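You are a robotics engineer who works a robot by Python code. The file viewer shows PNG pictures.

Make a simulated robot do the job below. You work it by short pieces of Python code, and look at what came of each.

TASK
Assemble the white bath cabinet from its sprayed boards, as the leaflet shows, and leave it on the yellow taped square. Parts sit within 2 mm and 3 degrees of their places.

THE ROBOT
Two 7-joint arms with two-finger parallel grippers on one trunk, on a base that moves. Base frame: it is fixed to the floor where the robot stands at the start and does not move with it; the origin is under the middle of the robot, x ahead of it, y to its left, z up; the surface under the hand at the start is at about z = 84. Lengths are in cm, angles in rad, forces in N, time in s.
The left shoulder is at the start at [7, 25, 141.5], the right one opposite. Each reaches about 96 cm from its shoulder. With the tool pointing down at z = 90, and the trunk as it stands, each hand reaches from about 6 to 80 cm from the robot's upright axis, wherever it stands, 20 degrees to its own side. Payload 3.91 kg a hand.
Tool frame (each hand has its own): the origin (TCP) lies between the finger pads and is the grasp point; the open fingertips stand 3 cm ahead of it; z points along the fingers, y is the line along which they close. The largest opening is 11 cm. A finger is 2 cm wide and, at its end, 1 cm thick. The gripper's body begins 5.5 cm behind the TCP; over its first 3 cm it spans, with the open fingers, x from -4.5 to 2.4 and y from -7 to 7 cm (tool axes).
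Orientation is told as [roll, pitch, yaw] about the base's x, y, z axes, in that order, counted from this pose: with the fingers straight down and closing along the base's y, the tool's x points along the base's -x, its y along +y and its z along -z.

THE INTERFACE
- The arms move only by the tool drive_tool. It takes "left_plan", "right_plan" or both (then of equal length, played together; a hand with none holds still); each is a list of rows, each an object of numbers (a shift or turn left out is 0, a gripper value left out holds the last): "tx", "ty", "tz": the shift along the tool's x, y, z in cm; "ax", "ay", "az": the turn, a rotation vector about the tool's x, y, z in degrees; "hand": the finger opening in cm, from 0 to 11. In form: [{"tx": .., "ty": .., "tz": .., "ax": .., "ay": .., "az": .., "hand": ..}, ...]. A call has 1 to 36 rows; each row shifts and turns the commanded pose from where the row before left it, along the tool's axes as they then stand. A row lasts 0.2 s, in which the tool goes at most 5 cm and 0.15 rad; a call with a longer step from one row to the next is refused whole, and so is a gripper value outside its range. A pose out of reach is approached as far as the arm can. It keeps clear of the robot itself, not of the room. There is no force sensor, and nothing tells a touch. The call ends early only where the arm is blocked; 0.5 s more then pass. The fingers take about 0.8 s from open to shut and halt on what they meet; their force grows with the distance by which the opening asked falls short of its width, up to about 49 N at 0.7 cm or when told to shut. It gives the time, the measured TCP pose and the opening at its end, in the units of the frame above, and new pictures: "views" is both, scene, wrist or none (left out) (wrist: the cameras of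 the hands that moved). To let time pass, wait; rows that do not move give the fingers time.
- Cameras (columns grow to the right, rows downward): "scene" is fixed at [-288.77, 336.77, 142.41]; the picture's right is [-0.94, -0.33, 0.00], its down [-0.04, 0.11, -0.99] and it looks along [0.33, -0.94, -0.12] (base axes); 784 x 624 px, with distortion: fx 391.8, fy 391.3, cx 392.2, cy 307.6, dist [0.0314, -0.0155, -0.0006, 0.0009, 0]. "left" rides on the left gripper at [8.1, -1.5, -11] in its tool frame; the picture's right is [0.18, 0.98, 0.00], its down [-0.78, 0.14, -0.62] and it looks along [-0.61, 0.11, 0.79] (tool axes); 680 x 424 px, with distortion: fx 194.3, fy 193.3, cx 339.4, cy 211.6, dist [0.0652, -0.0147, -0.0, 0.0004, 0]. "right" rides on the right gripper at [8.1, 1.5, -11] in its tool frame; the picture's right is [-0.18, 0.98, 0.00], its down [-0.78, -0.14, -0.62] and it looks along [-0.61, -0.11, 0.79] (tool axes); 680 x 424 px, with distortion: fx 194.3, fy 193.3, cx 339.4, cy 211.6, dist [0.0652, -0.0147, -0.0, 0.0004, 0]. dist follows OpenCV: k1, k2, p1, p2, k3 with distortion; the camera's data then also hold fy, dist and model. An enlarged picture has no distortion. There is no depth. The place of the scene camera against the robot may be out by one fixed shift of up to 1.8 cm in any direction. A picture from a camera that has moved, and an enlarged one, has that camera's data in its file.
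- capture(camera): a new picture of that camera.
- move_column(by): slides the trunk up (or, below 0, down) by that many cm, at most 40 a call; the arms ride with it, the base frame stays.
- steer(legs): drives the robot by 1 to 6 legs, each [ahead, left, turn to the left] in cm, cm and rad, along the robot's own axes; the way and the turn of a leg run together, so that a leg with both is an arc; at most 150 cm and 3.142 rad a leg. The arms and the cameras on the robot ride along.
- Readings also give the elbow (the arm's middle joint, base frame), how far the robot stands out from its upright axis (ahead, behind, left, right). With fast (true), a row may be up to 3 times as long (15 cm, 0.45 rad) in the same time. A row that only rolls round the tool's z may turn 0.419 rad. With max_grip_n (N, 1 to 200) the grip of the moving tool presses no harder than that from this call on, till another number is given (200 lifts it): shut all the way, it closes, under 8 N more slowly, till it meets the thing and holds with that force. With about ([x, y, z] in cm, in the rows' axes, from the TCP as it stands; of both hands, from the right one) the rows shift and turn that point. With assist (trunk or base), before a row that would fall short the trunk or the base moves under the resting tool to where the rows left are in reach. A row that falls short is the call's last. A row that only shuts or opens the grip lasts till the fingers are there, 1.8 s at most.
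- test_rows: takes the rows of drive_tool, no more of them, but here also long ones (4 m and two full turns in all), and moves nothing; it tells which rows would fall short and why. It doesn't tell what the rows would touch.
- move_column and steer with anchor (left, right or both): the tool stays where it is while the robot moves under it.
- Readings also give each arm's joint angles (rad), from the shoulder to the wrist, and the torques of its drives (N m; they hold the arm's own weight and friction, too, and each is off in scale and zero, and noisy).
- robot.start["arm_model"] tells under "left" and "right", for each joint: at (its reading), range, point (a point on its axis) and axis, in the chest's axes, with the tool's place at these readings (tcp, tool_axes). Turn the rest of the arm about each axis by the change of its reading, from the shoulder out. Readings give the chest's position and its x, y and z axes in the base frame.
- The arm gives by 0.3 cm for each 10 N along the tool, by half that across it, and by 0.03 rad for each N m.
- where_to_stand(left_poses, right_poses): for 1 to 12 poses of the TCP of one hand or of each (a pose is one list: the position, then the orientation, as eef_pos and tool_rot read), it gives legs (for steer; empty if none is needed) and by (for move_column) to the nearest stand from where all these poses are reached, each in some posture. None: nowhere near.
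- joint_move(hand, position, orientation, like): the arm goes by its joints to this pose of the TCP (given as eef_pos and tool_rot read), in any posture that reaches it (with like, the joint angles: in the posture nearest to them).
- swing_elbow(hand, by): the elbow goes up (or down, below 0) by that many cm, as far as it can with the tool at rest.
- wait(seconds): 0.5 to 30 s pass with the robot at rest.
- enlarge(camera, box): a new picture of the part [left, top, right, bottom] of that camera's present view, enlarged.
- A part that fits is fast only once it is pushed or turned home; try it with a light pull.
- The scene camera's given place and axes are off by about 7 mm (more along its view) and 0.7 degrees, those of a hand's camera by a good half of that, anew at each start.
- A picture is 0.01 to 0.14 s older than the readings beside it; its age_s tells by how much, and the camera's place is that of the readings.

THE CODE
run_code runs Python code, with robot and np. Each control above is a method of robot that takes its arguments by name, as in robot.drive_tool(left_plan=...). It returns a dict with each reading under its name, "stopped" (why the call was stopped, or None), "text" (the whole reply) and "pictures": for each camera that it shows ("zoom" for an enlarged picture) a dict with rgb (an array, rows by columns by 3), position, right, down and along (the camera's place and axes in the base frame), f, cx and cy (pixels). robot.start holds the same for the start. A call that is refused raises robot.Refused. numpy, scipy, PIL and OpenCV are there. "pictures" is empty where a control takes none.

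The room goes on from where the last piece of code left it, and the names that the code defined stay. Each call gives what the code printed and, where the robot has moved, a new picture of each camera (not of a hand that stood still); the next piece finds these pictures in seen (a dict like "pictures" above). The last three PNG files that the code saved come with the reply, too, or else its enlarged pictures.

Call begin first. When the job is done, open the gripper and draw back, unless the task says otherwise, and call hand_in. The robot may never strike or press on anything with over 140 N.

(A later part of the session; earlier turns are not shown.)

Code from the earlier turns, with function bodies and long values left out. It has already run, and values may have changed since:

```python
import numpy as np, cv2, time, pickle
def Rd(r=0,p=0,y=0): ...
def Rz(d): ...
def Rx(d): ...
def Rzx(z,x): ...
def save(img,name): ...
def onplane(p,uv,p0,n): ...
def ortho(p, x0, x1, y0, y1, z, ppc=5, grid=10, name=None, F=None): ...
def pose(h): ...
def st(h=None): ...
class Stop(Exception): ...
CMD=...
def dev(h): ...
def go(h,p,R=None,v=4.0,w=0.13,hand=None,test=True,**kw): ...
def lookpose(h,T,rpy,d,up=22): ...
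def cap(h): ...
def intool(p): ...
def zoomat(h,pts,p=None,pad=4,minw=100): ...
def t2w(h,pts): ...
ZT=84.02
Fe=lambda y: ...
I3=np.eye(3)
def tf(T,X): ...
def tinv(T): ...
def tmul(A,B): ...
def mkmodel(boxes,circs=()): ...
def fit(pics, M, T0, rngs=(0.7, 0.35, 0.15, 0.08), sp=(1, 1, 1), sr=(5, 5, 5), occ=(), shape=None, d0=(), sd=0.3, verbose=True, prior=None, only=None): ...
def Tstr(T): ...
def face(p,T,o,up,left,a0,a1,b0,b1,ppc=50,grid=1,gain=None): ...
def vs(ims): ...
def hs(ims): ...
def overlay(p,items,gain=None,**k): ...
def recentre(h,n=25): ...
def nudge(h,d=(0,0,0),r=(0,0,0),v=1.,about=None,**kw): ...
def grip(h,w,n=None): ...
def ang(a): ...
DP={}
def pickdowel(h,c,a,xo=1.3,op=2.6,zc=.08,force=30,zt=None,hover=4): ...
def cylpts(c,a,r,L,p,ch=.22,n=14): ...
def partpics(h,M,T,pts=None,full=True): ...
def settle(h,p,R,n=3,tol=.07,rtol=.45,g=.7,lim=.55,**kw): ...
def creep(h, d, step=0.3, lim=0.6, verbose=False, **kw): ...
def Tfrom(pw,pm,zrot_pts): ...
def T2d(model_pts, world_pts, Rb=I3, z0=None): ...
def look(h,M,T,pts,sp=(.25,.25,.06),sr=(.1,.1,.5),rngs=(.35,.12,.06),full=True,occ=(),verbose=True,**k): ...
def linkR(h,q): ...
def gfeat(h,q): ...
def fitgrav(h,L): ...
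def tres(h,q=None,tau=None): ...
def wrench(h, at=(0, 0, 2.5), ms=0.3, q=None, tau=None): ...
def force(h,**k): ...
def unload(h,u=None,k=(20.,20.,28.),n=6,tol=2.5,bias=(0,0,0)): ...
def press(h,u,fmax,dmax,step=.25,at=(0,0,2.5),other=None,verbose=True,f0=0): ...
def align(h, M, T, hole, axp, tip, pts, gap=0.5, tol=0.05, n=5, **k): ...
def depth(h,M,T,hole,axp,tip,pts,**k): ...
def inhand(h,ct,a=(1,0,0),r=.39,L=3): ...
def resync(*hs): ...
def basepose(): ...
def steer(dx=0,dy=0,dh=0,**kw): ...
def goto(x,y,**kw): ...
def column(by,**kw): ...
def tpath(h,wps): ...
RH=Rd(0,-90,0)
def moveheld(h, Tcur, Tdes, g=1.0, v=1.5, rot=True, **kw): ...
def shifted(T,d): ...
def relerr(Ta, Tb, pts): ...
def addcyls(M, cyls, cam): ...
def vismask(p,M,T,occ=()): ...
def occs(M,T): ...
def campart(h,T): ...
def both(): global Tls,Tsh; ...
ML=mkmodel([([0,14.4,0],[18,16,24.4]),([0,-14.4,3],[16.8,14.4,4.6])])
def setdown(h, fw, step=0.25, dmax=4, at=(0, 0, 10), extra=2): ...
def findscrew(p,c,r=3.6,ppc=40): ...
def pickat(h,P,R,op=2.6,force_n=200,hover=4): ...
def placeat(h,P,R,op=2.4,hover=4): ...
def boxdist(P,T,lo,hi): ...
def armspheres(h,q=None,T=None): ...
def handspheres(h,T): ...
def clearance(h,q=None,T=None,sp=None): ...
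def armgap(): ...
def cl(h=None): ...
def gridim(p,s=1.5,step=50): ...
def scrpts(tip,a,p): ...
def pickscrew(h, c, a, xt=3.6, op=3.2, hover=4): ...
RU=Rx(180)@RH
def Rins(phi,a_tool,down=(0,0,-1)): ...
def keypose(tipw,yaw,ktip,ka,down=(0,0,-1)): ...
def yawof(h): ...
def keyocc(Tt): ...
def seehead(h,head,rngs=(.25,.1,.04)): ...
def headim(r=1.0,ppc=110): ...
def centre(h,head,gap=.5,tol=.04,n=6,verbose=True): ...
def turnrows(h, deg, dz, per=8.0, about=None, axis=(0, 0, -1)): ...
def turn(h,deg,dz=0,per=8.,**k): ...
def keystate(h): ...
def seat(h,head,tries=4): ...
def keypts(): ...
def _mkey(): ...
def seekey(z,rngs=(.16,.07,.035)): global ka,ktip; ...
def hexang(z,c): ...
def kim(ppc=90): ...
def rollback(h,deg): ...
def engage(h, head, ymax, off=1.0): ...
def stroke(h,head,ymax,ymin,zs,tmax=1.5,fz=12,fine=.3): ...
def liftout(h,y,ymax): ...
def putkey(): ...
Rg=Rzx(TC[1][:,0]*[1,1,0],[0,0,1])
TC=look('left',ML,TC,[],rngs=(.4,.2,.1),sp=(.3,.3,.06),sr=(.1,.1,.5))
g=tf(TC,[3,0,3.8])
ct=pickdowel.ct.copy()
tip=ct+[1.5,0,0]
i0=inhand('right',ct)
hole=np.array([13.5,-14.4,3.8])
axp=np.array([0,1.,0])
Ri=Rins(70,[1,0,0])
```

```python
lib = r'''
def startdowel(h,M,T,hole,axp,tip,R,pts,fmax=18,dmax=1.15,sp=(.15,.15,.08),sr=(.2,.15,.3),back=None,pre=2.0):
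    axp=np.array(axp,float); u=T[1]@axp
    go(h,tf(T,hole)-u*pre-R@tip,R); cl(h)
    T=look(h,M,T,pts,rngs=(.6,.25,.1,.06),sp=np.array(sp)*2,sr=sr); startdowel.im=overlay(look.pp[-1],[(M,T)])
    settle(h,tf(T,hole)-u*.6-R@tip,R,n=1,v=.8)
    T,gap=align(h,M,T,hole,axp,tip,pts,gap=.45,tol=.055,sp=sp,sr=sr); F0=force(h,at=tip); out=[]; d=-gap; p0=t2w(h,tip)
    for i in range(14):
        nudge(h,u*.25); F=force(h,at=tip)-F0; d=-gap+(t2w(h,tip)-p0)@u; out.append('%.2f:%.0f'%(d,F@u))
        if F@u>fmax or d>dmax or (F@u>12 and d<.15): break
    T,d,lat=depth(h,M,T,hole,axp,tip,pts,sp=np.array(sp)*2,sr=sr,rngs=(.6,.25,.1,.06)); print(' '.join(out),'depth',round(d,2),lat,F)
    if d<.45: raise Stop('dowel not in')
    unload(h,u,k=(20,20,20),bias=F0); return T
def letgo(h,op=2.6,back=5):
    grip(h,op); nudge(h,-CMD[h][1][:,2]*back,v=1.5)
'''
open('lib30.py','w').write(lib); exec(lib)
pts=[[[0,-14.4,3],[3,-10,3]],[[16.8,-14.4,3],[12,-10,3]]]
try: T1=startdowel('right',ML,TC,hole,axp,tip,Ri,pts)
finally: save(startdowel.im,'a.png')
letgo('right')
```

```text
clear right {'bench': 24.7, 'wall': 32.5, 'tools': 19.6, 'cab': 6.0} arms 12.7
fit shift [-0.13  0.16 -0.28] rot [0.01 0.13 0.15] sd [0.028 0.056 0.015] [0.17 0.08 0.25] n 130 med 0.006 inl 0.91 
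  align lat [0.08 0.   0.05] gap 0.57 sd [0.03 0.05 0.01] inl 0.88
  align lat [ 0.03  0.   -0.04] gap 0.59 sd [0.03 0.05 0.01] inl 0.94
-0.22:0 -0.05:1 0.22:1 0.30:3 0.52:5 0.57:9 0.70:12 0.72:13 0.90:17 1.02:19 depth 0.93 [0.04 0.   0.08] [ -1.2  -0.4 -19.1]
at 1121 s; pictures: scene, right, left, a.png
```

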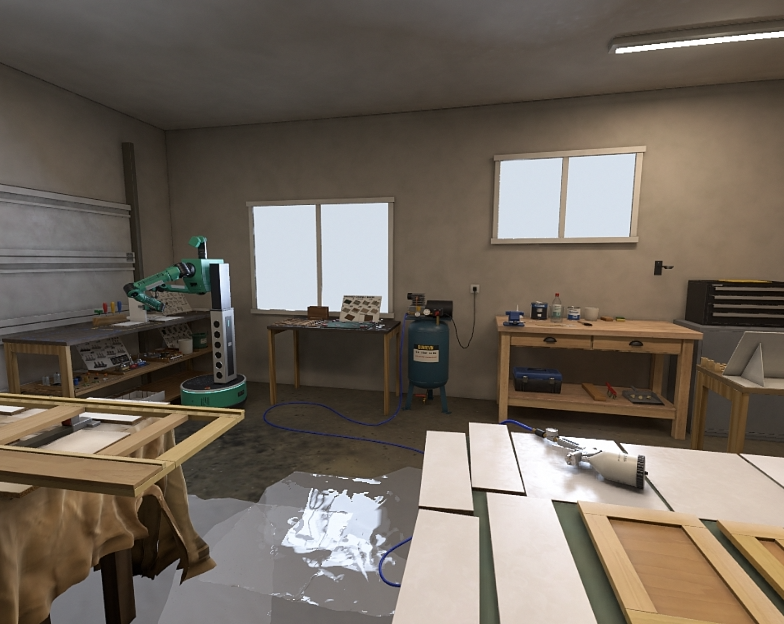

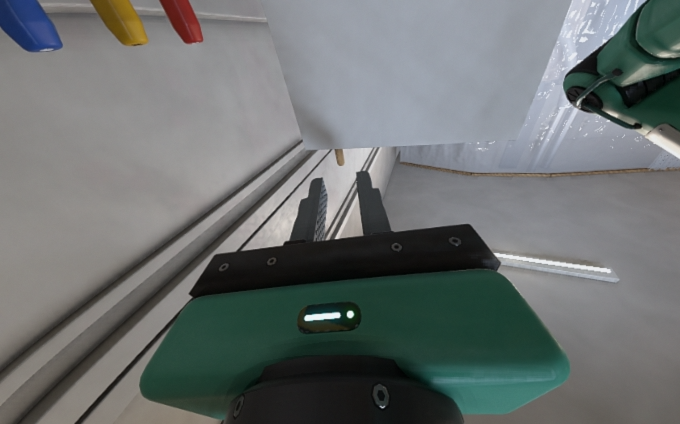

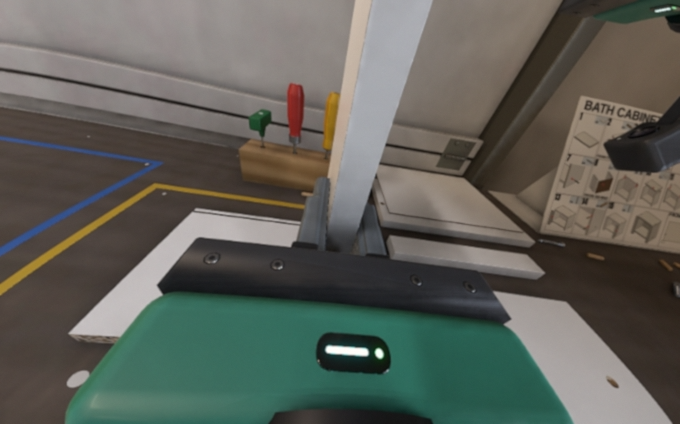

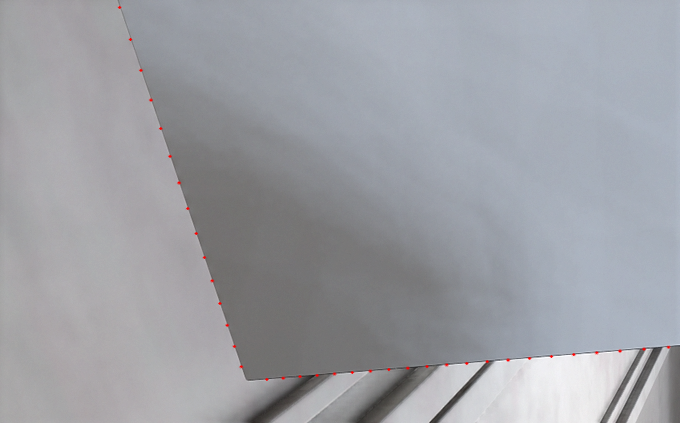

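```python
go('right',[58,42,120]); go('right',[56,18,108],Rd(0,-30,30)); go('right',[60,-12,98],Rd(0,0,-55),hand=3); cl('right')
pickdowel('right',DP[3]['c'],DP[3]['a'],force=200,zc=0)
ct=pickdowel.ct.copy(); ct[1]=0; tip=ct+[1.5,0,0]; i0=inhand('right',ct)
nudge('right',[-2,3,8],v=3); go('right',[56,20,108],Rd(0,-30,20)); go('right',[54,45,120],Ri)
hole=np.array([3.5,-14.4,3.8])
try: T1=startdowel('right',ML,T1,hole,axp,tip,Ri,pts)
finally: save(hs([i0,startdowel.im]),'a.png')
letgo('right'); print(Tstr(T1))
```

```text
clear right {'bench': 19.7, 'wall': 16.7, 'tools': 62.7, 'cab': 59.8} arms 37.0
dowel [ 64.226 -18.754  84.42 ] 121.3 L 3.23 D 0.77 | in tool [ 1.369 -0.143  2.633] [1.    0.005 0.002] z 87.05
opening 0.58
 clear right {'bench': 19.2, 'wall': 42.0, 'tools': 27.5, 'cab': 7.0} arms 8.1
fit shift [ 0.03 -0.03  0.16] rot [ 0.04 -0.02  0.26] sd [0.02  0.048 0.013] [0.13 0.07 0.17] n 170 med 0.008 inl 0.96 
  align lat [0.08 0.   0.14] gap 0.56 sd [0.01 0.04 0.01] inl 0.95
  align lat [-0.03  0.   -0.01] gap 0.54 sd [0.01 0.04 0.01] inl 0.95
-0.47:1 -0.16:1 -0.15:6 -0.15:10 -0.16:16 depth -0.08 [-0.12  0.   -0.08] [  1.    5.3 -16.1]
Traceback (most recent call last):
  File "code85", line 6, in <module>
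    try: T1=startdowel('right',ML,T1,hole,axp,tip,Ri,pts)
            ~~~~~~~~~~^^^^^^^^^^^^^^^^^^^^^^^^^^^^^^^^^^^
Stop: dowel not in
at 1151 s; pictures: scene, right, a.png
```

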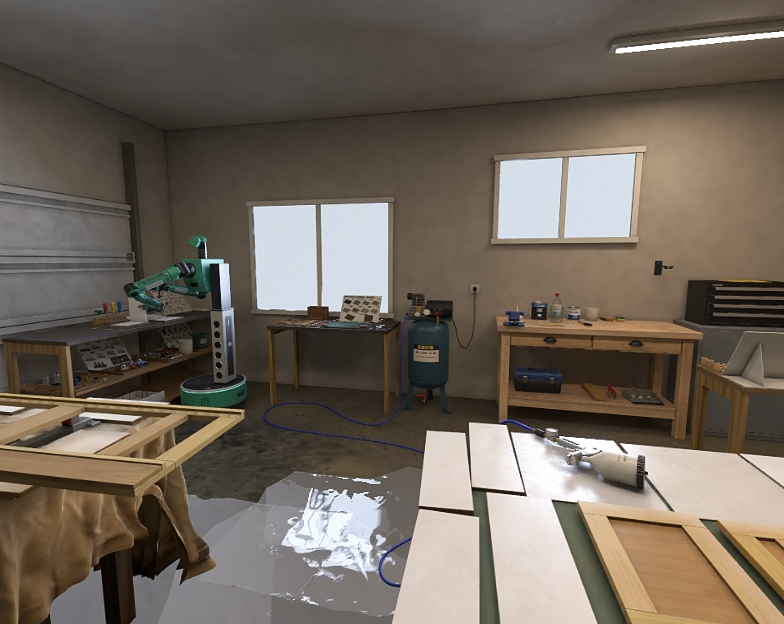

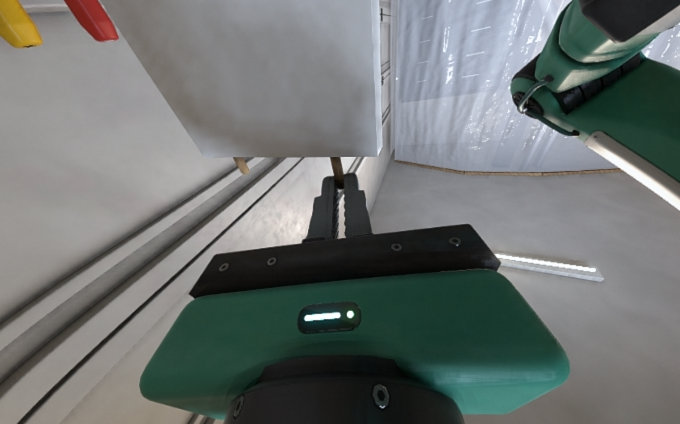

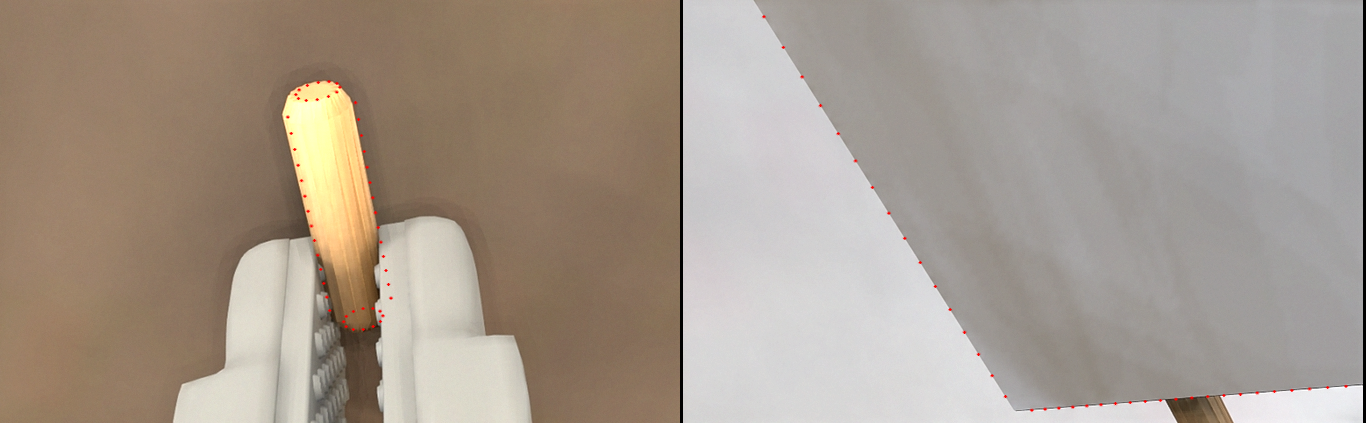

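```python
lib = r'''
M0=dict(boxes=[],P=np.zeros((0,3)),Tn=np.zeros((0,3)),A=np.zeros((0,3)),B=np.zeros((0,3)),id=np.zeros(0,int))
def fitdowel(h,tip,L=1.7,a=(1,0,0),sp=(.2,.08,.05),sr=(.01,1.5,1.5)):
    a=np.array(a,float); z=intool(zoomat(h,t2w(h,[tip-a*1.]),minw=85)); M=addcyls(M0,[(tip-a*L,a,L,.39)],z['position']); zz=dict(z); zz.pop('other',None)
    T=fit([zz],M,(np.zeros(3),I3),rngs=(.15,.07,.035),sp=sp,sr=sr,verbose=False)
    print('dowel tip',tf(T,tip),'axis',T[1]@a,'inl %.2f'%fit.last['inl']); fitdowel.im=overlay(zz,[tf(T,M['P'])]); return tf(T,tip)
def startdowel(h,M,T,hole,axp,tip,R,pts,fmax=18,dmax=1.15,sp=(.15,.15,.08),sr=(.2,.15,.3),pre=2.0):
    axp=np.array(axp,float); u=T[1]@axp
    if pre:
        go(h,tf(T,hole)-u*pre-R@tip,R); cl(h)
        T=look(h,M,T,pts,rngs=(.6,.25,.1,.06),sp=np.array(sp)*2,sr=sr); startdowel.im=overlay(look.pp[-1],[(M,T)])
        settle(h,tf(T,hole)-u*.6-R@tip,R,n=1,v=.8)
    F0=force(h,at=tip); e1=T[1]@I3[np.argmin(abs(axp))]; e2=np.cross(u,e1)
    T,gap=align(h,M,T,hole,axp,tip,pts,gap=.25,tol=.05,sp=sp,sr=sr); out=[]; p0=t2w(h,tip); srch=[e1*.1,e2*.1-e1*.1,-e1*.1-e2*.1,e1*.1-e2*.1,e1*.15+e2*.1,e2*.2-e1*.2,-e1*.2-e2*.2,e1*.2-e2*.2]
    for i in range(26):
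        if i and F@u>4 and d<.12:
            if not srch: break
            nudge(h,srch.pop(0)); out.append('s')
        else: nudge(h,u*.2)
        F=force(h,at=tip)-F0; d=-gap+(t2w(h,tip)-p0)@u; out.append('%.2f:%.0f'%(d,F@u))
        if F@u>fmax or d>dmax: break
    T,d,lat=depth(h,M,T,hole,axp,tip,pts,sp=np.array(sp)*2,sr=sr,rngs=(.6,.25,.1,.06)); print(' '.join(out),'depth',round(d,2),lat,F)
    startdowel.T=T
    if d<.45: raise Stop('dowel not in')
    unload(h,u,k=(20,20,20),bias=F0); return T
'''
open('lib31.py','w').write(lib); exec(lib)
nudge('right',[0,-.1,3.0],v=.8)
tip=fitdowel('right',tip)
try: T1=startdowel('right',ML,T1,hole,axp,tip,Ri,pts)
finally: save(fitdowel.im,'a.png')
letgo('right'); print(Tstr(T1))
```

```text
dowel tip [ 2.894 -0.017  2.59 ] axis [ 1.    -0.006  0.007] inl 1.00
 clear right {'bench': 19.0, 'wall': 41.9, 'tools': 27.7, 'cab': 7.1} arms 8.2
fit shift [ 0.05 -0.12  0.11] rot [0.01 0.03 0.26] sd [0.018 0.047 0.013] [0.13 0.06 0.17] n 177 med 0.007 inl 0.95 
  align lat [0.07 0.   0.11] gap 0.61 sd [0.01 0.04 0.01] inl 0.96
  align lat [0.05 0.   0.08] gap 0.22 sd [0.02 0.04 0.01] inl 0.94
  align lat [ 0.1   0.   -0.05] gap 0.25 sd [0.01 0.04 0.01] inl 0.96
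  align lat [-0.    0.    0.02] gap 0.24 sd [0.01 0.04 0.01] inl 0.96
-0.11:1 0.17:1 0.21:1 0.36:4 0.31:6 0.35:9 0.54:11 0.73:12 0.73:15 0.92:16 0.97:18 1.04:20 depth 1.04 [-0.03  0.   -0.07] [  2.2   5.7 -20.4]
[49.92 59.92 99.83] [-89.82  -0.2    0.63]
at 1164 s; pictures: scene, right, left, a.png
```

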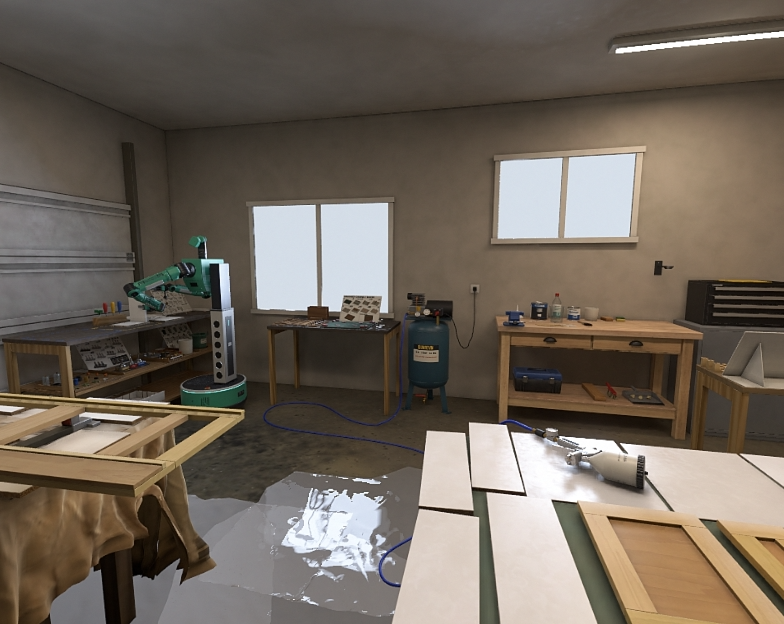

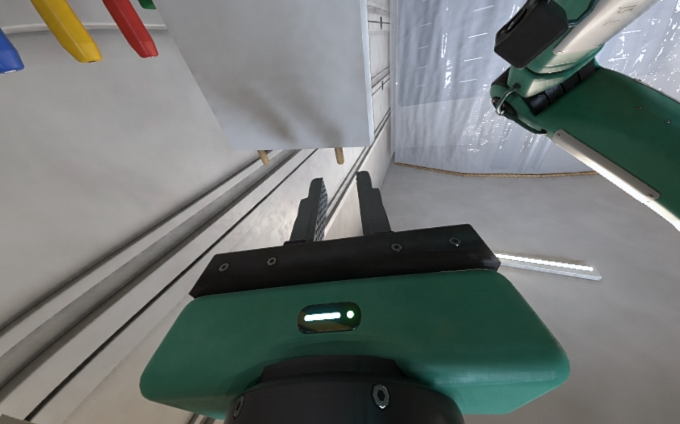

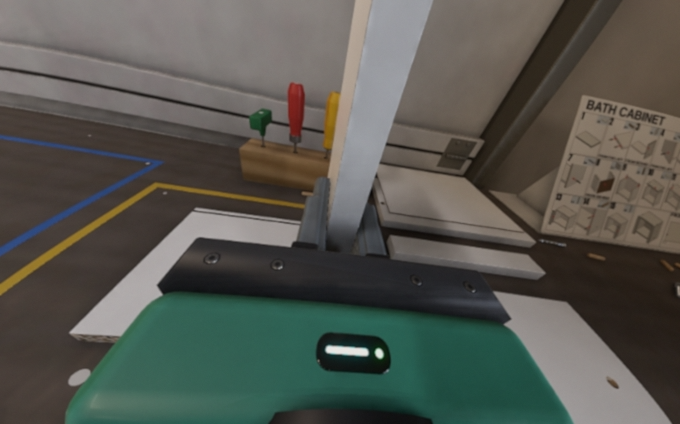

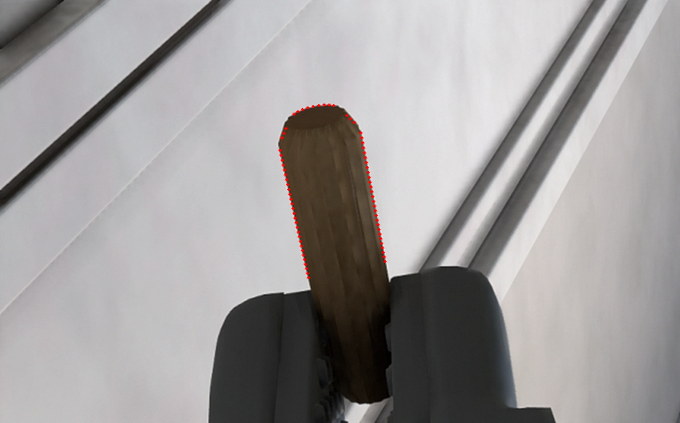

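```python
go('right',[52,48,124],Rd(0,-60,50),hand=5); go('right',[50,52,124],Rd(0,0,0))
steer(6,3,0,anchor='left'); print(force('left')); column(6,anchor='left'); print(force('left')); cl()
TC=(np.array([49.95,59.93,ZT+16]),Rz(.45)@Rx(-90))
lib = r'''
def palmpress(h,M,T,hole,axp,R,fmax=54,out0=2.2,pre=None,palm=5.5,xo=0,lim=7,other=None):
    u=T[1]@np.array(axp,float); pt=np.array([xo,0,-palm]); mouth=tf(T,hole)
    go(h,mouth-u*(out0+9.5)-R@pt,R); settle(h,mouth-u*(out0+.5)-R@pt,R,v=2,n=2,tol=.12); F0=force(h,at=pt); out=[]; o0=pose(other)[0] if other else None
    for i in range(int(lim/.3)):
        nudge(h,u*.3); F=force(h,at=pt)-F0; s=-(t2w(h,pt)-mouth)@u+((pose(other)[0]-o0)@u if other else 0); out.append('%.2f:%.0f'%(s,F@u))
        if F@u>fmax or s<.3 or np.linalg.norm(F-u*(F@u))>16: break
    print(' '.join(out),F); nudge(h,-u*(.3*i+1),v=.6); nudge(h,-u*8,v=2.5)
'''
open('lib32.py','w').write(lib); exec(lib)
Rv=Rd(0,0,.4)
go('right',[53.5,63.7,122],Rv); cl('right')
palmpress('right',ML,TC,[3.5,-14.4,3.8],axp,Rv,xo=-.5)
```

```text
base [ 3.182 46.759  0.003] None
[0.7 0.9 2.1]
chest z 138.9 None
[-0.1  0.2 -0.6]
 clear left {'bench': 11.2, 'wall': 51.8, 'tools': 32.8, 'cab': 2.9} arms 28.0
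 clear right {'bench': 47.8, 'wall': 38.2, 'tools': 37.8, 'cab': 21.1} arms 28.0
 clear right {'bench': 44.0, 'wall': 40.0, 'tools': 33.6, 'cab': 13.6} arms 19.8
2.37:1 2.11:1 1.91:3 1.89:10 1.87:17 1.92:19 1.62:25 1.65:27 1.42:31 1.31:33 1.11:37 0.85:41 0.77:44 0.80:54 0.80:58 [  2.2   4.2 -58.2]
at 1188 s; pictures: scene, right, left
```

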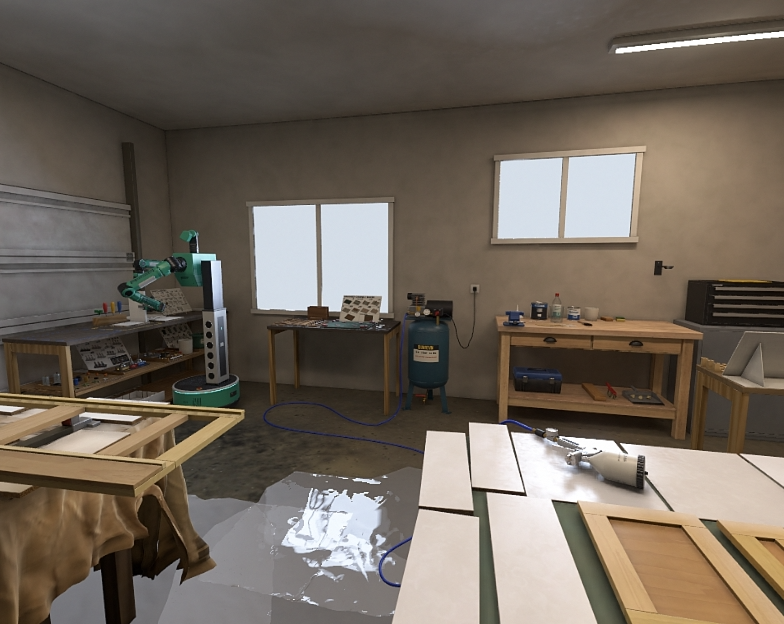

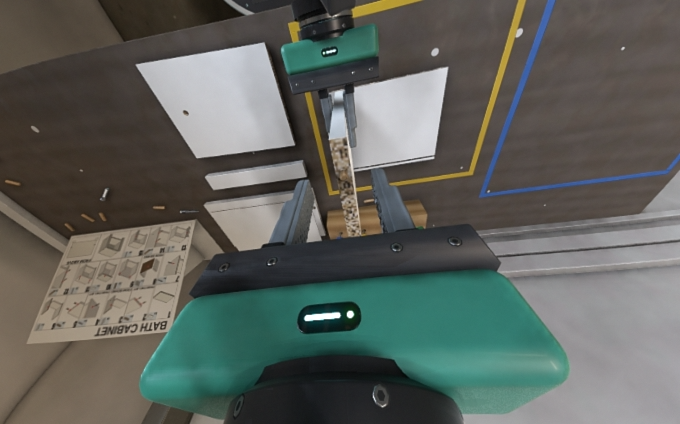

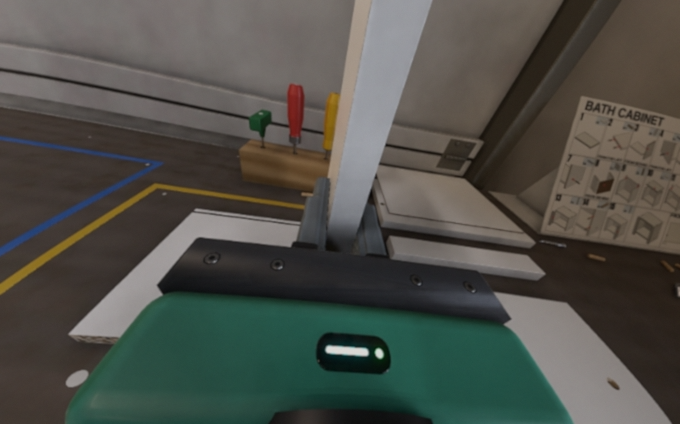

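```python
palmpress('right',ML,TC,[13.5,-14.4,3.8],axp,Rv,xo=-.5)
go('right',[56,46,122],Rd(0,-30,50)); 
P,R=lookpose('right',tf(TC,[8.5,-14.4,3.8]),(0,-85,85),22,15); go('right',P+[0,-3,0],R); cl('right')
TC=look('right',ML,TC,[[[0,-16,3],[16.8,-12,3]]],rngs=(.5,.2,.08),sp=(.3,.3,.1),sr=(.2,.1,.5)); z=look.pp[1]; print(Tstr(TC))
i1=face(z,TC,[0,-14.4,3.8],[0,-1,0],[-1,0,0],-.7,1.5,-17,0,65,.5)
go('right',[48,38,108],Rd(0,-10,10),hand=10)
Mrs=mkmodel([([0,-16,0],[18,-14.4,24.4])],[([8.5,-16,3.8],[0,-1,0],.53)])
go('right',[47,37,103],Rd(0,0,0))
p=cap('right'); save(vs([i1,ortho(p,35,65,20,58,85.62,18,2)]),'a.png')
```

```text
2.30:-1 2.20:-0 1.90:2 1.86:9 1.86:13 1.82:18 1.66:23 1.65:25 1.54:28 1.31:33 1.14:35 1.09:39 0.81:41 0.76:47 0.75:52 0.75:57 [  2.6   1.7 -57.4]
 clear right {'bench': 21.4, 'wall': 34.3, 'tools': 22.5, 'cab': 16.3} arms 16.5
fit shift [-0.07  0.02 -0.07] rot [0.06 0.02 0.26] sd [0.018 0.056 0.016] [0.17 0.07 0.3 ] n 178 med 0.022 inl 0.89 
[49.92 59.9  99.94] [-89.93   0.01   0.71]
at 1212 s; pictures: scene, right, left, a.png
```

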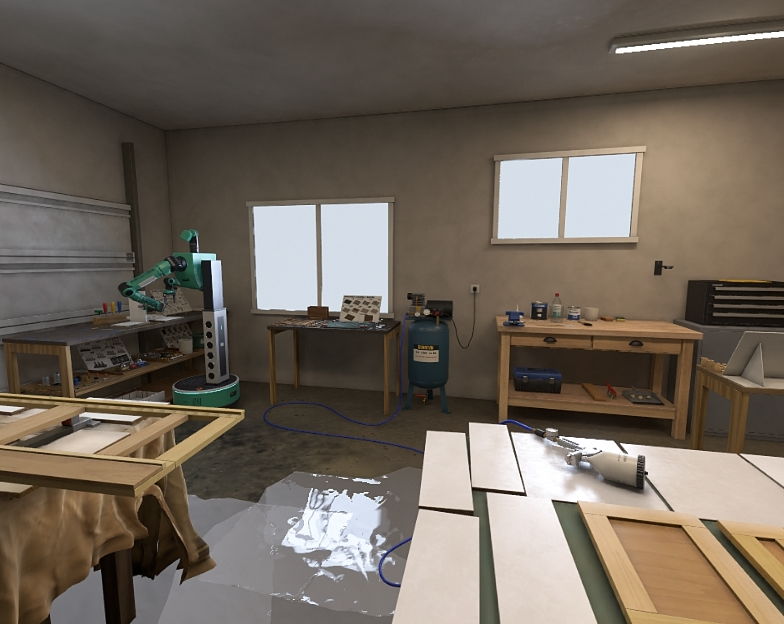

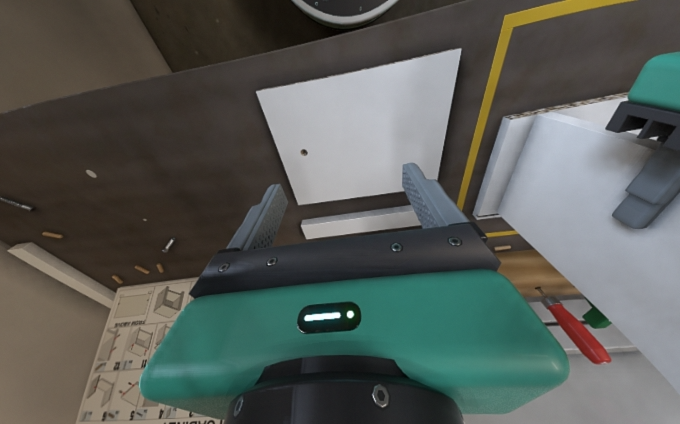

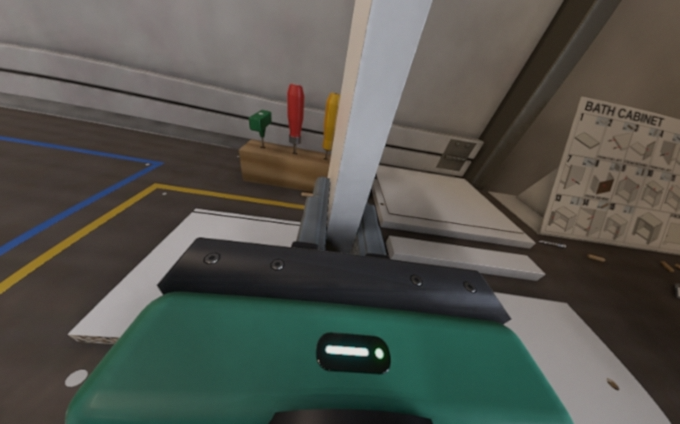

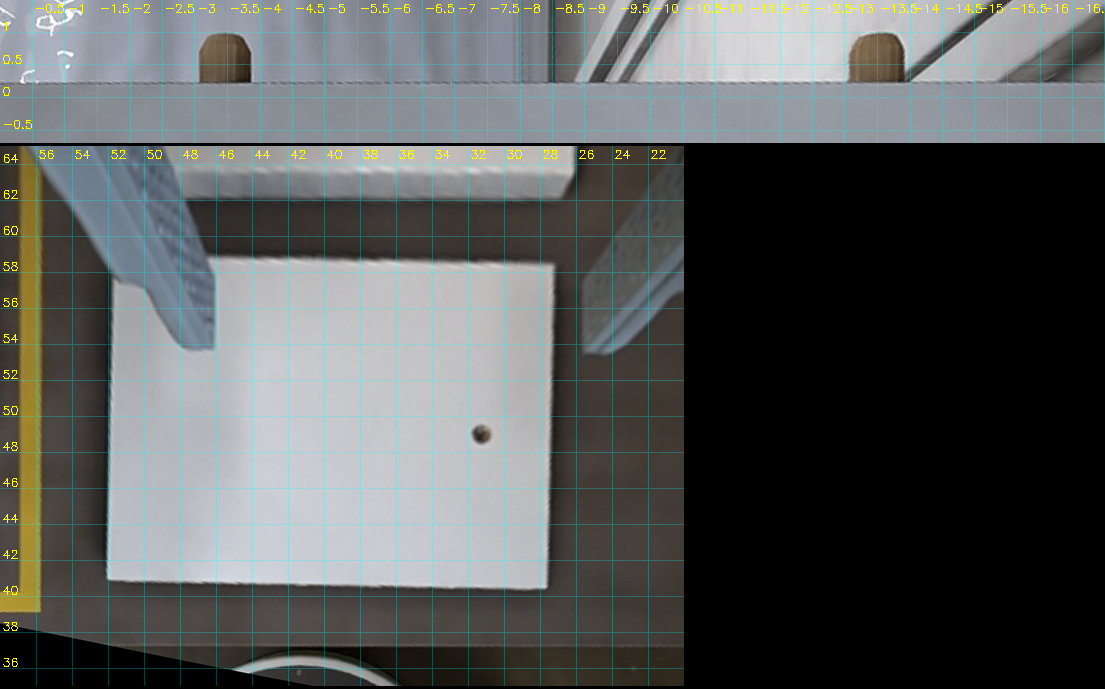

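```python
Trs=T2d([[0,-16,0],[18,-16,0],[0,-16,24.4]],[[40.4,27.65,85.62],[58.4,27.25,85.62],[40.9,52.05,85.62]],Rx(-90))
Trs=look('right',Mrs,Trs,[],rngs=(.5,.2,.1),sp=(.4,.4,.04),sr=(.05,.05,.7)); print(Tstr(Trs))
grip('left',5); nudge('left',[-11,0,0],v=2.5); go('left',[41,84,104],Rx(90)@RH)
c=tf(Trs,[18,-16,12.2]); print(c)
go('right',[60.8,c[1],92],Rd(0,0,0)); settle('right',[60.8,c[1],ZT+3.35],Rd(0,0,0),v=1.5,n=1); print(force('right')); cl('right')
go('right',[30.9+18+1.0,c[1],ZT+3.35],v=.8); print(force('right'))
nudge('right',[.8,0,0]); nudge('right',[0,0,6],v=2); nudge('right',[-6,-4,8],v=3)
Trs=look('right',Mrs,(np.array([30.9,c[1]-12.2,ZT+1.6-16]),Rx(-90)),[],rngs=(1.2,.5,.2,.1),sp=(.5,.5,.06),sr=(.1,.1,2)); print(Tstr(Trs))
goto(-13,60); cl(); st()
```

```text
fit shift [ 0.02 -0.01  0.06] rot [ 0.   -0.01  0.04] sd [0.01  0.014 0.021] [0.05 0.05 0.07] n 318 med 0.026 inl 0.84 
[40.42 27.63 69.68] [-90.    -0.01  -1.17]
[58.667 39.463 85.682]
[ 0.3 -0.5  0.5]
 clear right {'bench': 9.0, 'wall': 33.3, 'tools': 18.2, 'cab': 15.8} arms 37.0
[-1.9  0.1 -0.9]
fit shift [ 0.16  0.22 -0.01] rot [-0.    0.   -0.26] sd [0.019 0.013 0.023] [0.1  0.1  0.09] n 177 med 0.005 inl 0.94 
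[31.   27.53 69.61] [-90.     0.    -0.26]
base [-12.773  60.397   0.003] None
 clear left {'bench': 22.9, 'wall': 79.6, 'tools': 61.5, 'cab': 34.6} arms 37.0
 clear right {'bench': 23.8, 'wall': 46.4, 'tools': 47.0, 'cab': 18.3} arms 37.0
left pos [ 25.27  97.6  104.08] rpy [ 89.6  -0.1 -89.9] open 4.98 q [ 0.59  1.34 -1.88  2.19 -1.31 -1.43  0.72] elb [  0. 124. 130.]
right pos [ 29.06  49.4  101.42] rpy [ 0.   0.  -0.1] open 9.95 q [ 0.77  0.61 -1.24  2.12  0.93 -1.74  1.35] elb [ 19.  14. 115.]
chest [-11.8  60.4 139.3] head 0.2 t 1230.8 stopped None
at 1231 s; pictures: scene, right, left
```

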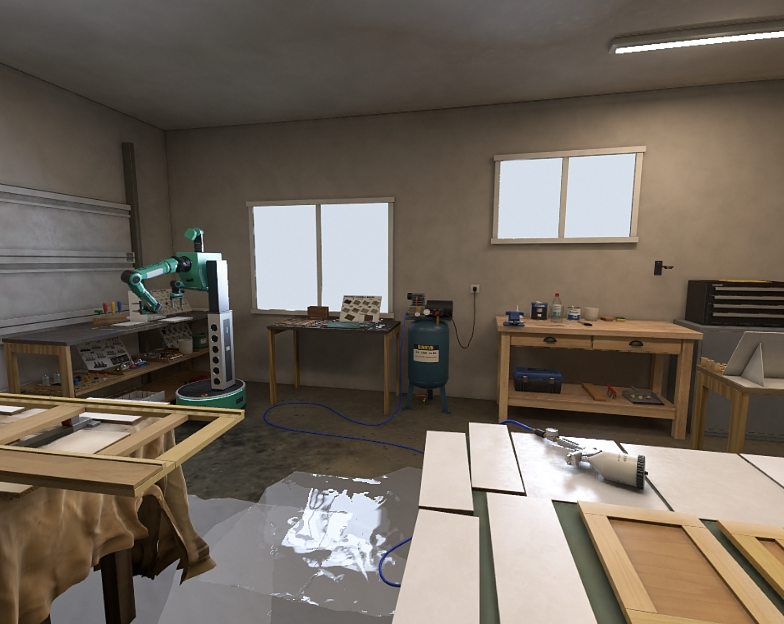

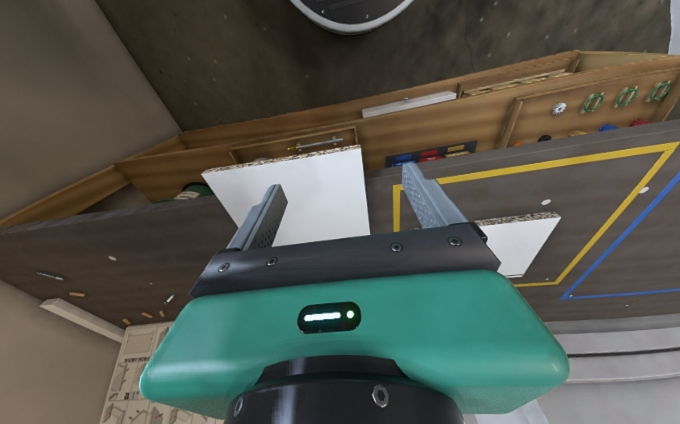

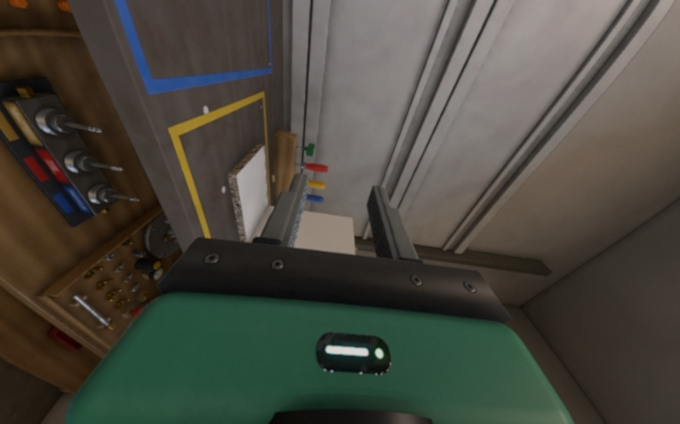

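```python
Rg=Rx(-90)@RH
c=tf(Trs,[0,-15.2,9.5]); c[2]=ZT+.82
print(tpath('right',[([30,37,100],RH),([25,37,98],Rg),([25,37,84.8],Rg),([34,37,84.8],Rg),([40,37,100],Rg),([50,45,119],Rg),([53,69.4,119],Rg),([53,69.4,115],Rg)]))
go('right',[30,37,100],RH); go('right',[25,37,96],Rg,hand=4.5); st('right')
Trs=look('right',Mrs,Trs,[],rngs=(.8,.3,.12),sp=(.4,.4,.05),sr=(.1,.1,.5)); c=tf(Trs,[0,-15.2,9.5]); c[2]=ZT+.82
Rg2=Rzx(Trs[1][:,0]*[1,1,0],[0,-1,0])
go('right',c+[-6,0,0],Rg2); print(settle('right',c+[-4,0,0],Rg2,v=1.5))
z=zoomat('right',tf(Trs,[[0,-16,4],[0,-14.4,19]])); i0=overlay(z,[(Mrs,Trs)])
print(settle('right',[33.9,c[1],c[2]],Rg2,v=1),force('right'))
Hrs=tmul(tinv(pose('right')),Trs); print(grip('right',0,200))
nudge('right',[0,0,3],v=.7); print(wrench('right',at=(0,0,0),ms=2),dev('right')); save(i0,'a.png')
```

```text
every row is in reach
right pos [25.08 37.07 96.  ] rpy [-89.9   0.1  90. ] open 4.46 q [ 0.41  0.9  -1.78  2.01 -1.29 -1.57  0.48] elb [  5.   5. 115.]
chest [-12.   60.3 139.4] head 0.2 t 1236.8 stopped None
fit shift [0.03 0.08 0.01] rot [ 0.06 -0.12 -0.01] sd [0.06  0.011 0.023] [0.07 0.07 0.13] n 249 med 0.014 inl 0.96 
(array([ 0.06 , -0.043,  0.02 ]), array([-0.   , -0.103, -0.112]))
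(array([-0.012,  0.068,  0.15 ]), array([-0.   , -0.103, -0.112])) [-0.6 -0.2  0.1]
1.57
(array([-0.726,  0.443,  7.42 ]), array([ 0.071,  0.001, -0.076])) (array([-0.04 , -0.029, -0.192]), array([ 0.114, -0.07 , -0.117]))
at 1246 s; pictures: scene, right, a.png
```

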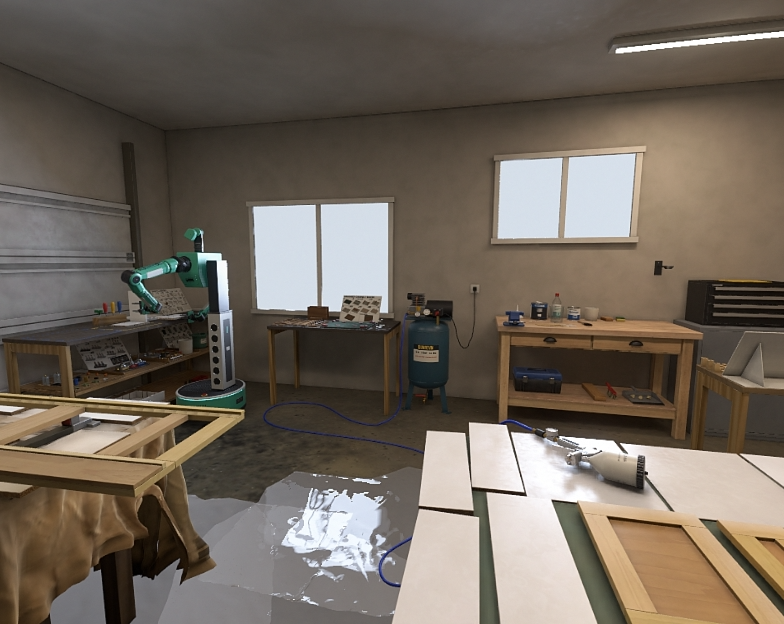

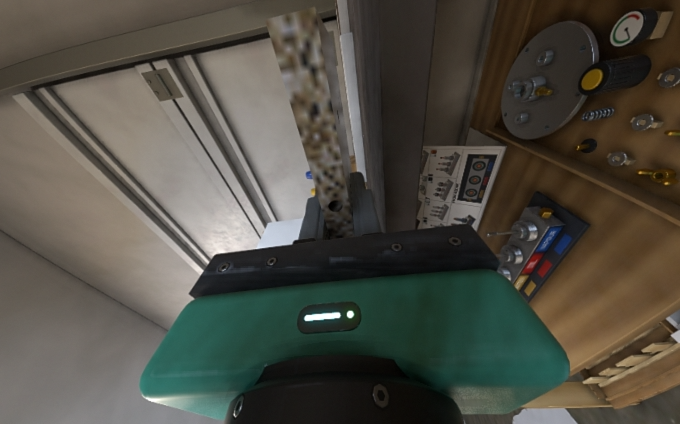

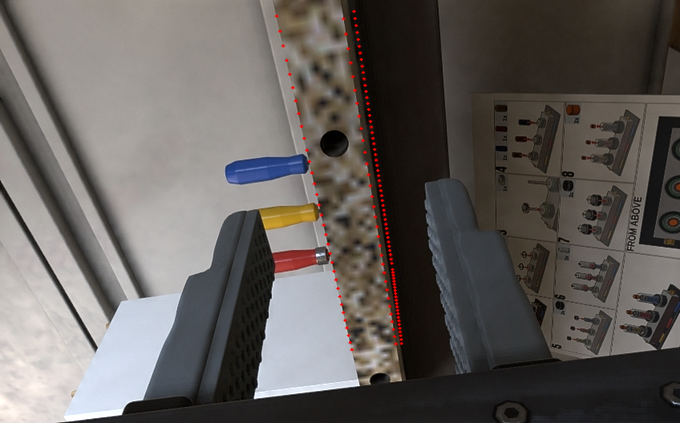

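```python
print(tf(tinv(Trs),onplane(z,[[334,144],[380,380]],Trs[0],Trs[1][:,0])))
Hrs=(np.array([Hrs[0][0],0,Hrs[0][2]])+np.array([0,1,0])*(-(Hrs[1]@np.array([0,-15.2,0]))[1]),Hrs[1]); print(Tstr(Hrs))
go('right',[40,37,100],v=3); go('right',[46,37,120],v=3)
go('left',[36,104,106],Rx(30)@RH); go('left',[50,100,108],Rins(-45,[1,0,0]))
steer(4,0,0)
P,R=tmul(shifted(TC,[0,-3.5,0]),tinv(Hrs)); go('right',[P[0],P[1],120],R,v=3); print(settle('right',P,R,v=1.5,rtol=.25)); cl()
go('left',[58,94,107],Rins(-85,[1,0,0])); go('left',[58,84,106.5]); cl('left')
Mrs=mkmodel([([0,-16,0],[18,-14.4,24.4])],[([8.5,-16,3.8],[0,-1,0],.53)]+[([x,-14.4,3.8],[0,1,0],r) for x,r in((3.5,.4),(8.5,.37),(13.5,.4))])
z=zoomat('left',tf(TC,[[-1,-19,3.8],[19,-12,3.8]])); Trs=tmul(pose('right'),Hrs)
CY=[([x,-14.4,3.8],[0,-1,0],1.0,.39) for x in(3.5,13.5)]
save(overlay(z,[(Mrs,Trs),(addcyls(ML,CY,campart('left',TC)),TC)],s=1.6,flip=True),'a.png')
```

```text
[[  0.    -15.205   7.572]
 [  0.    -15.191  17.038]]
[ 9.43 15.2  -2.79] [ 63.49 -89.75 -63.43]
base [-8.472 60.346  0.003] None
(array([-0.045, -0.033,  0.032]), array([ 0.242, -0.147,  0.062]))
 clear left {'bench': 13.5, 'wall': 45.1, 'tools': 35.9, 'cab': 25.0} arms 26.0
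 clear right {'bench': 26.5, 'wall': 52.3, 'tools': 34.5, 'cab': 4.5} arms 26.0
 clear left {'bench': 12.0, 'wall': 35.0, 'tools': 17.6, 'cab': 14.1} arms 16.5
at 1267 s; pictures: scene, right, left, a.png
```

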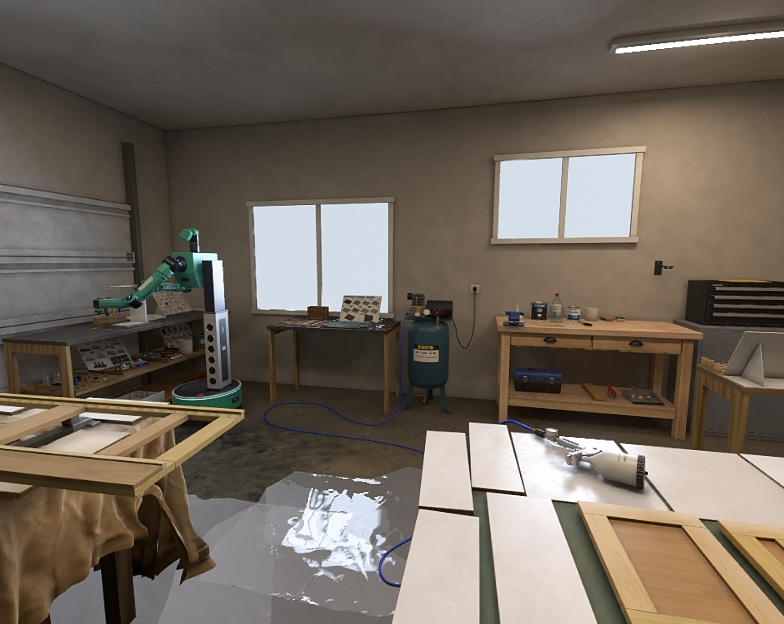

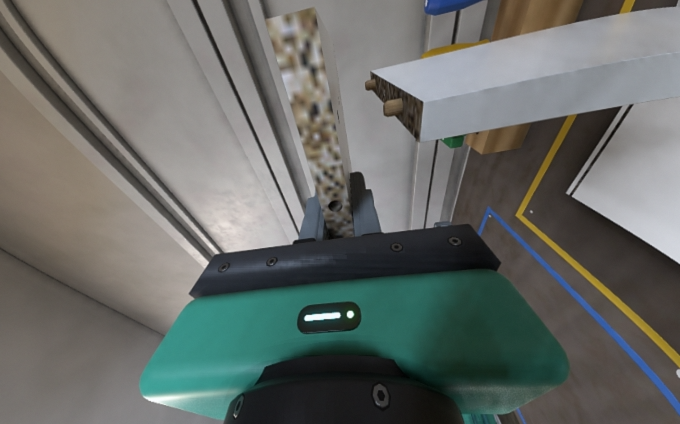

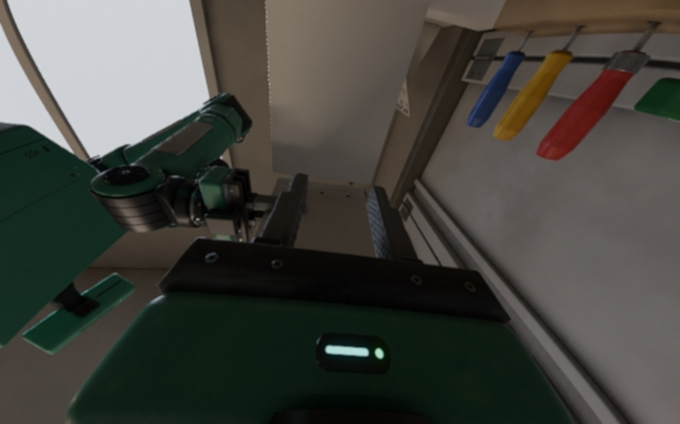

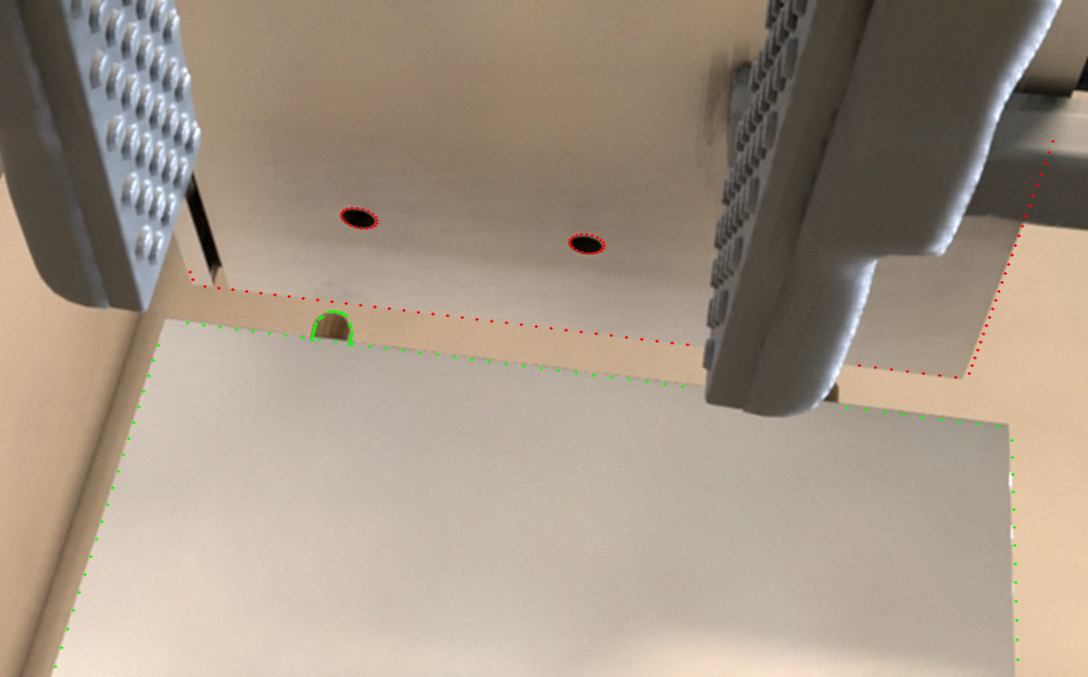

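```python
grip('left',11)
DT=[[3.5,-14.4,3.8],[13.5,-14.4,3.8]]
def rel(h,pts,Mh,Th,Mf,Tf,CY,spf=(.2,.2,.08),sph=(.15,.15,.1),rngs=(.25,.1,.05)):
    pp=partpics(h,Mf,Tf,pts); M=addcyls(Mf,CY,campart(h,Tf)) if CY else Mf
    Tf=fit(pp,M,Tf,rngs=rngs,sp=spf,sr=(.15,.1,.3),occ=occs(Mh,Th),verbose=False); a=fit.last
    Th=fit(pp,Mh,Th,rngs=rngs,sp=sph,sr=(.25,.25,.25),occ=occs(Mf,Tf),verbose=False); b=fit.last
    e,r=relerr(Th,Tf,DT); print(' ',h,e.ravel(),r,'inl %.2f %.2f'%(a['inl'],b['inl']),'sd',np.hypot(a['sd'][:3],b['sd'][:3]).round(2))
    rel.im[h]=overlay(pp[1],[(Mh,Th),(M,Tf)],flip=(h=='left')); return e,r,Th,Tf
rel.im={}
P,R=tmul(shifted(TC,[0,-1.5,0]),tinv(Hrs)); print(settle('right',P,R,v=1,rtol=.25,n=2))
for i in range(5):
    Trs=tmul(pose('right'),Hrs)
    el,rl,_,TCl=rel('left',[[[2,-16.5,3.8],[15,-13.5,3.8]]],Mrs,Trs,ML,TC,CY)
    er,rr,Th,TCr=rel('right',[[[0,-16.5,0],[16.8,-12,5],[0,-12,5]]],Mrs,Trs,ML,TC,CY)
    d=np.array([el[:,0].mean(),(el[:,1].mean()+er[:,1].mean())/2+1.3,er[:,2].mean()]); r=np.array([0,rr[1],(rl[2]+rr[2])/2])
    if abs(d[[0,2]]).max()<.05 and abs(r[1])<.35: break
    nudge('right',-TC[1]@d*.85,-TC[1]@r*(abs(r).max()>.3)*.8,about=tf(TC,[8.5,-14.4,3.8]))
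save(hs([rel.im['left'],rel.im['right']]),'a.png')
```

```text
(array([-0.01 ,  0.015,  0.042]), array([ 0.242, -0.147,  0.062]))
  left [ 0.02 -1.51 -0.    0.02 -1.52  0.02] [-0.37 -0.15 -0.06] inl 0.84 0.86 sd [0.04 0.05 0.04]
  right [-0.16 -1.53 -0.12 -0.16 -1.47 -0.04] [-0.24 -0.46  0.37] inl 0.94 0.79 sd [0.05 0.03 0.01]
  left [-0.05 -1.41  0.01 -0.05 -1.4   0.04] [-0.3  -0.16  0.04] inl 0.83 0.83 sd [0.04 0.06 0.04]
  right [-0.22 -1.38  0.13 -0.22 -1.32  0.18] [-0.2  -0.31  0.36] inl 0.92 0.75 sd [0.05 0.03 0.01]
  left [-0.   -1.39 -0.12 -0.   -1.47 -0.16] [-0.37  0.24 -0.48] inl 0.85 0.75 sd [0.04 0.06 0.04]
  right [-0.17 -1.35 -0.11 -0.17 -1.38 -0.1 ] [-0.32 -0.1  -0.12] inl 0.92 0.77 sd [0.05 0.03 0.01]
  left [ 0.07 -1.28  0.13  0.07 -1.36  0.09] [-0.41  0.22 -0.46] inl 0.84 0.82 sd [0.03 0.05 0.03]
  right [-0.11 -1.31  0.03 -0.11 -1.32  0.06] [-0.35 -0.16 -0.07] inl 0.93 0.81 sd [0.05 0.03 0.01]
  left [ 0.02 -1.24  0.07  0.02 -1.31  0.03] [-0.33  0.27 -0.45] inl 0.86 0.81 sd [0.03 0.05 0.03]
  right [-0.18 -1.25  0.12 -0.18 -1.26  0.09] [-0.21  0.17 -0.05] inl 0.91 0.78 sd [0.05 0.03 0.01]
at 1273 s; pictures: scene, right, left, a.png
```

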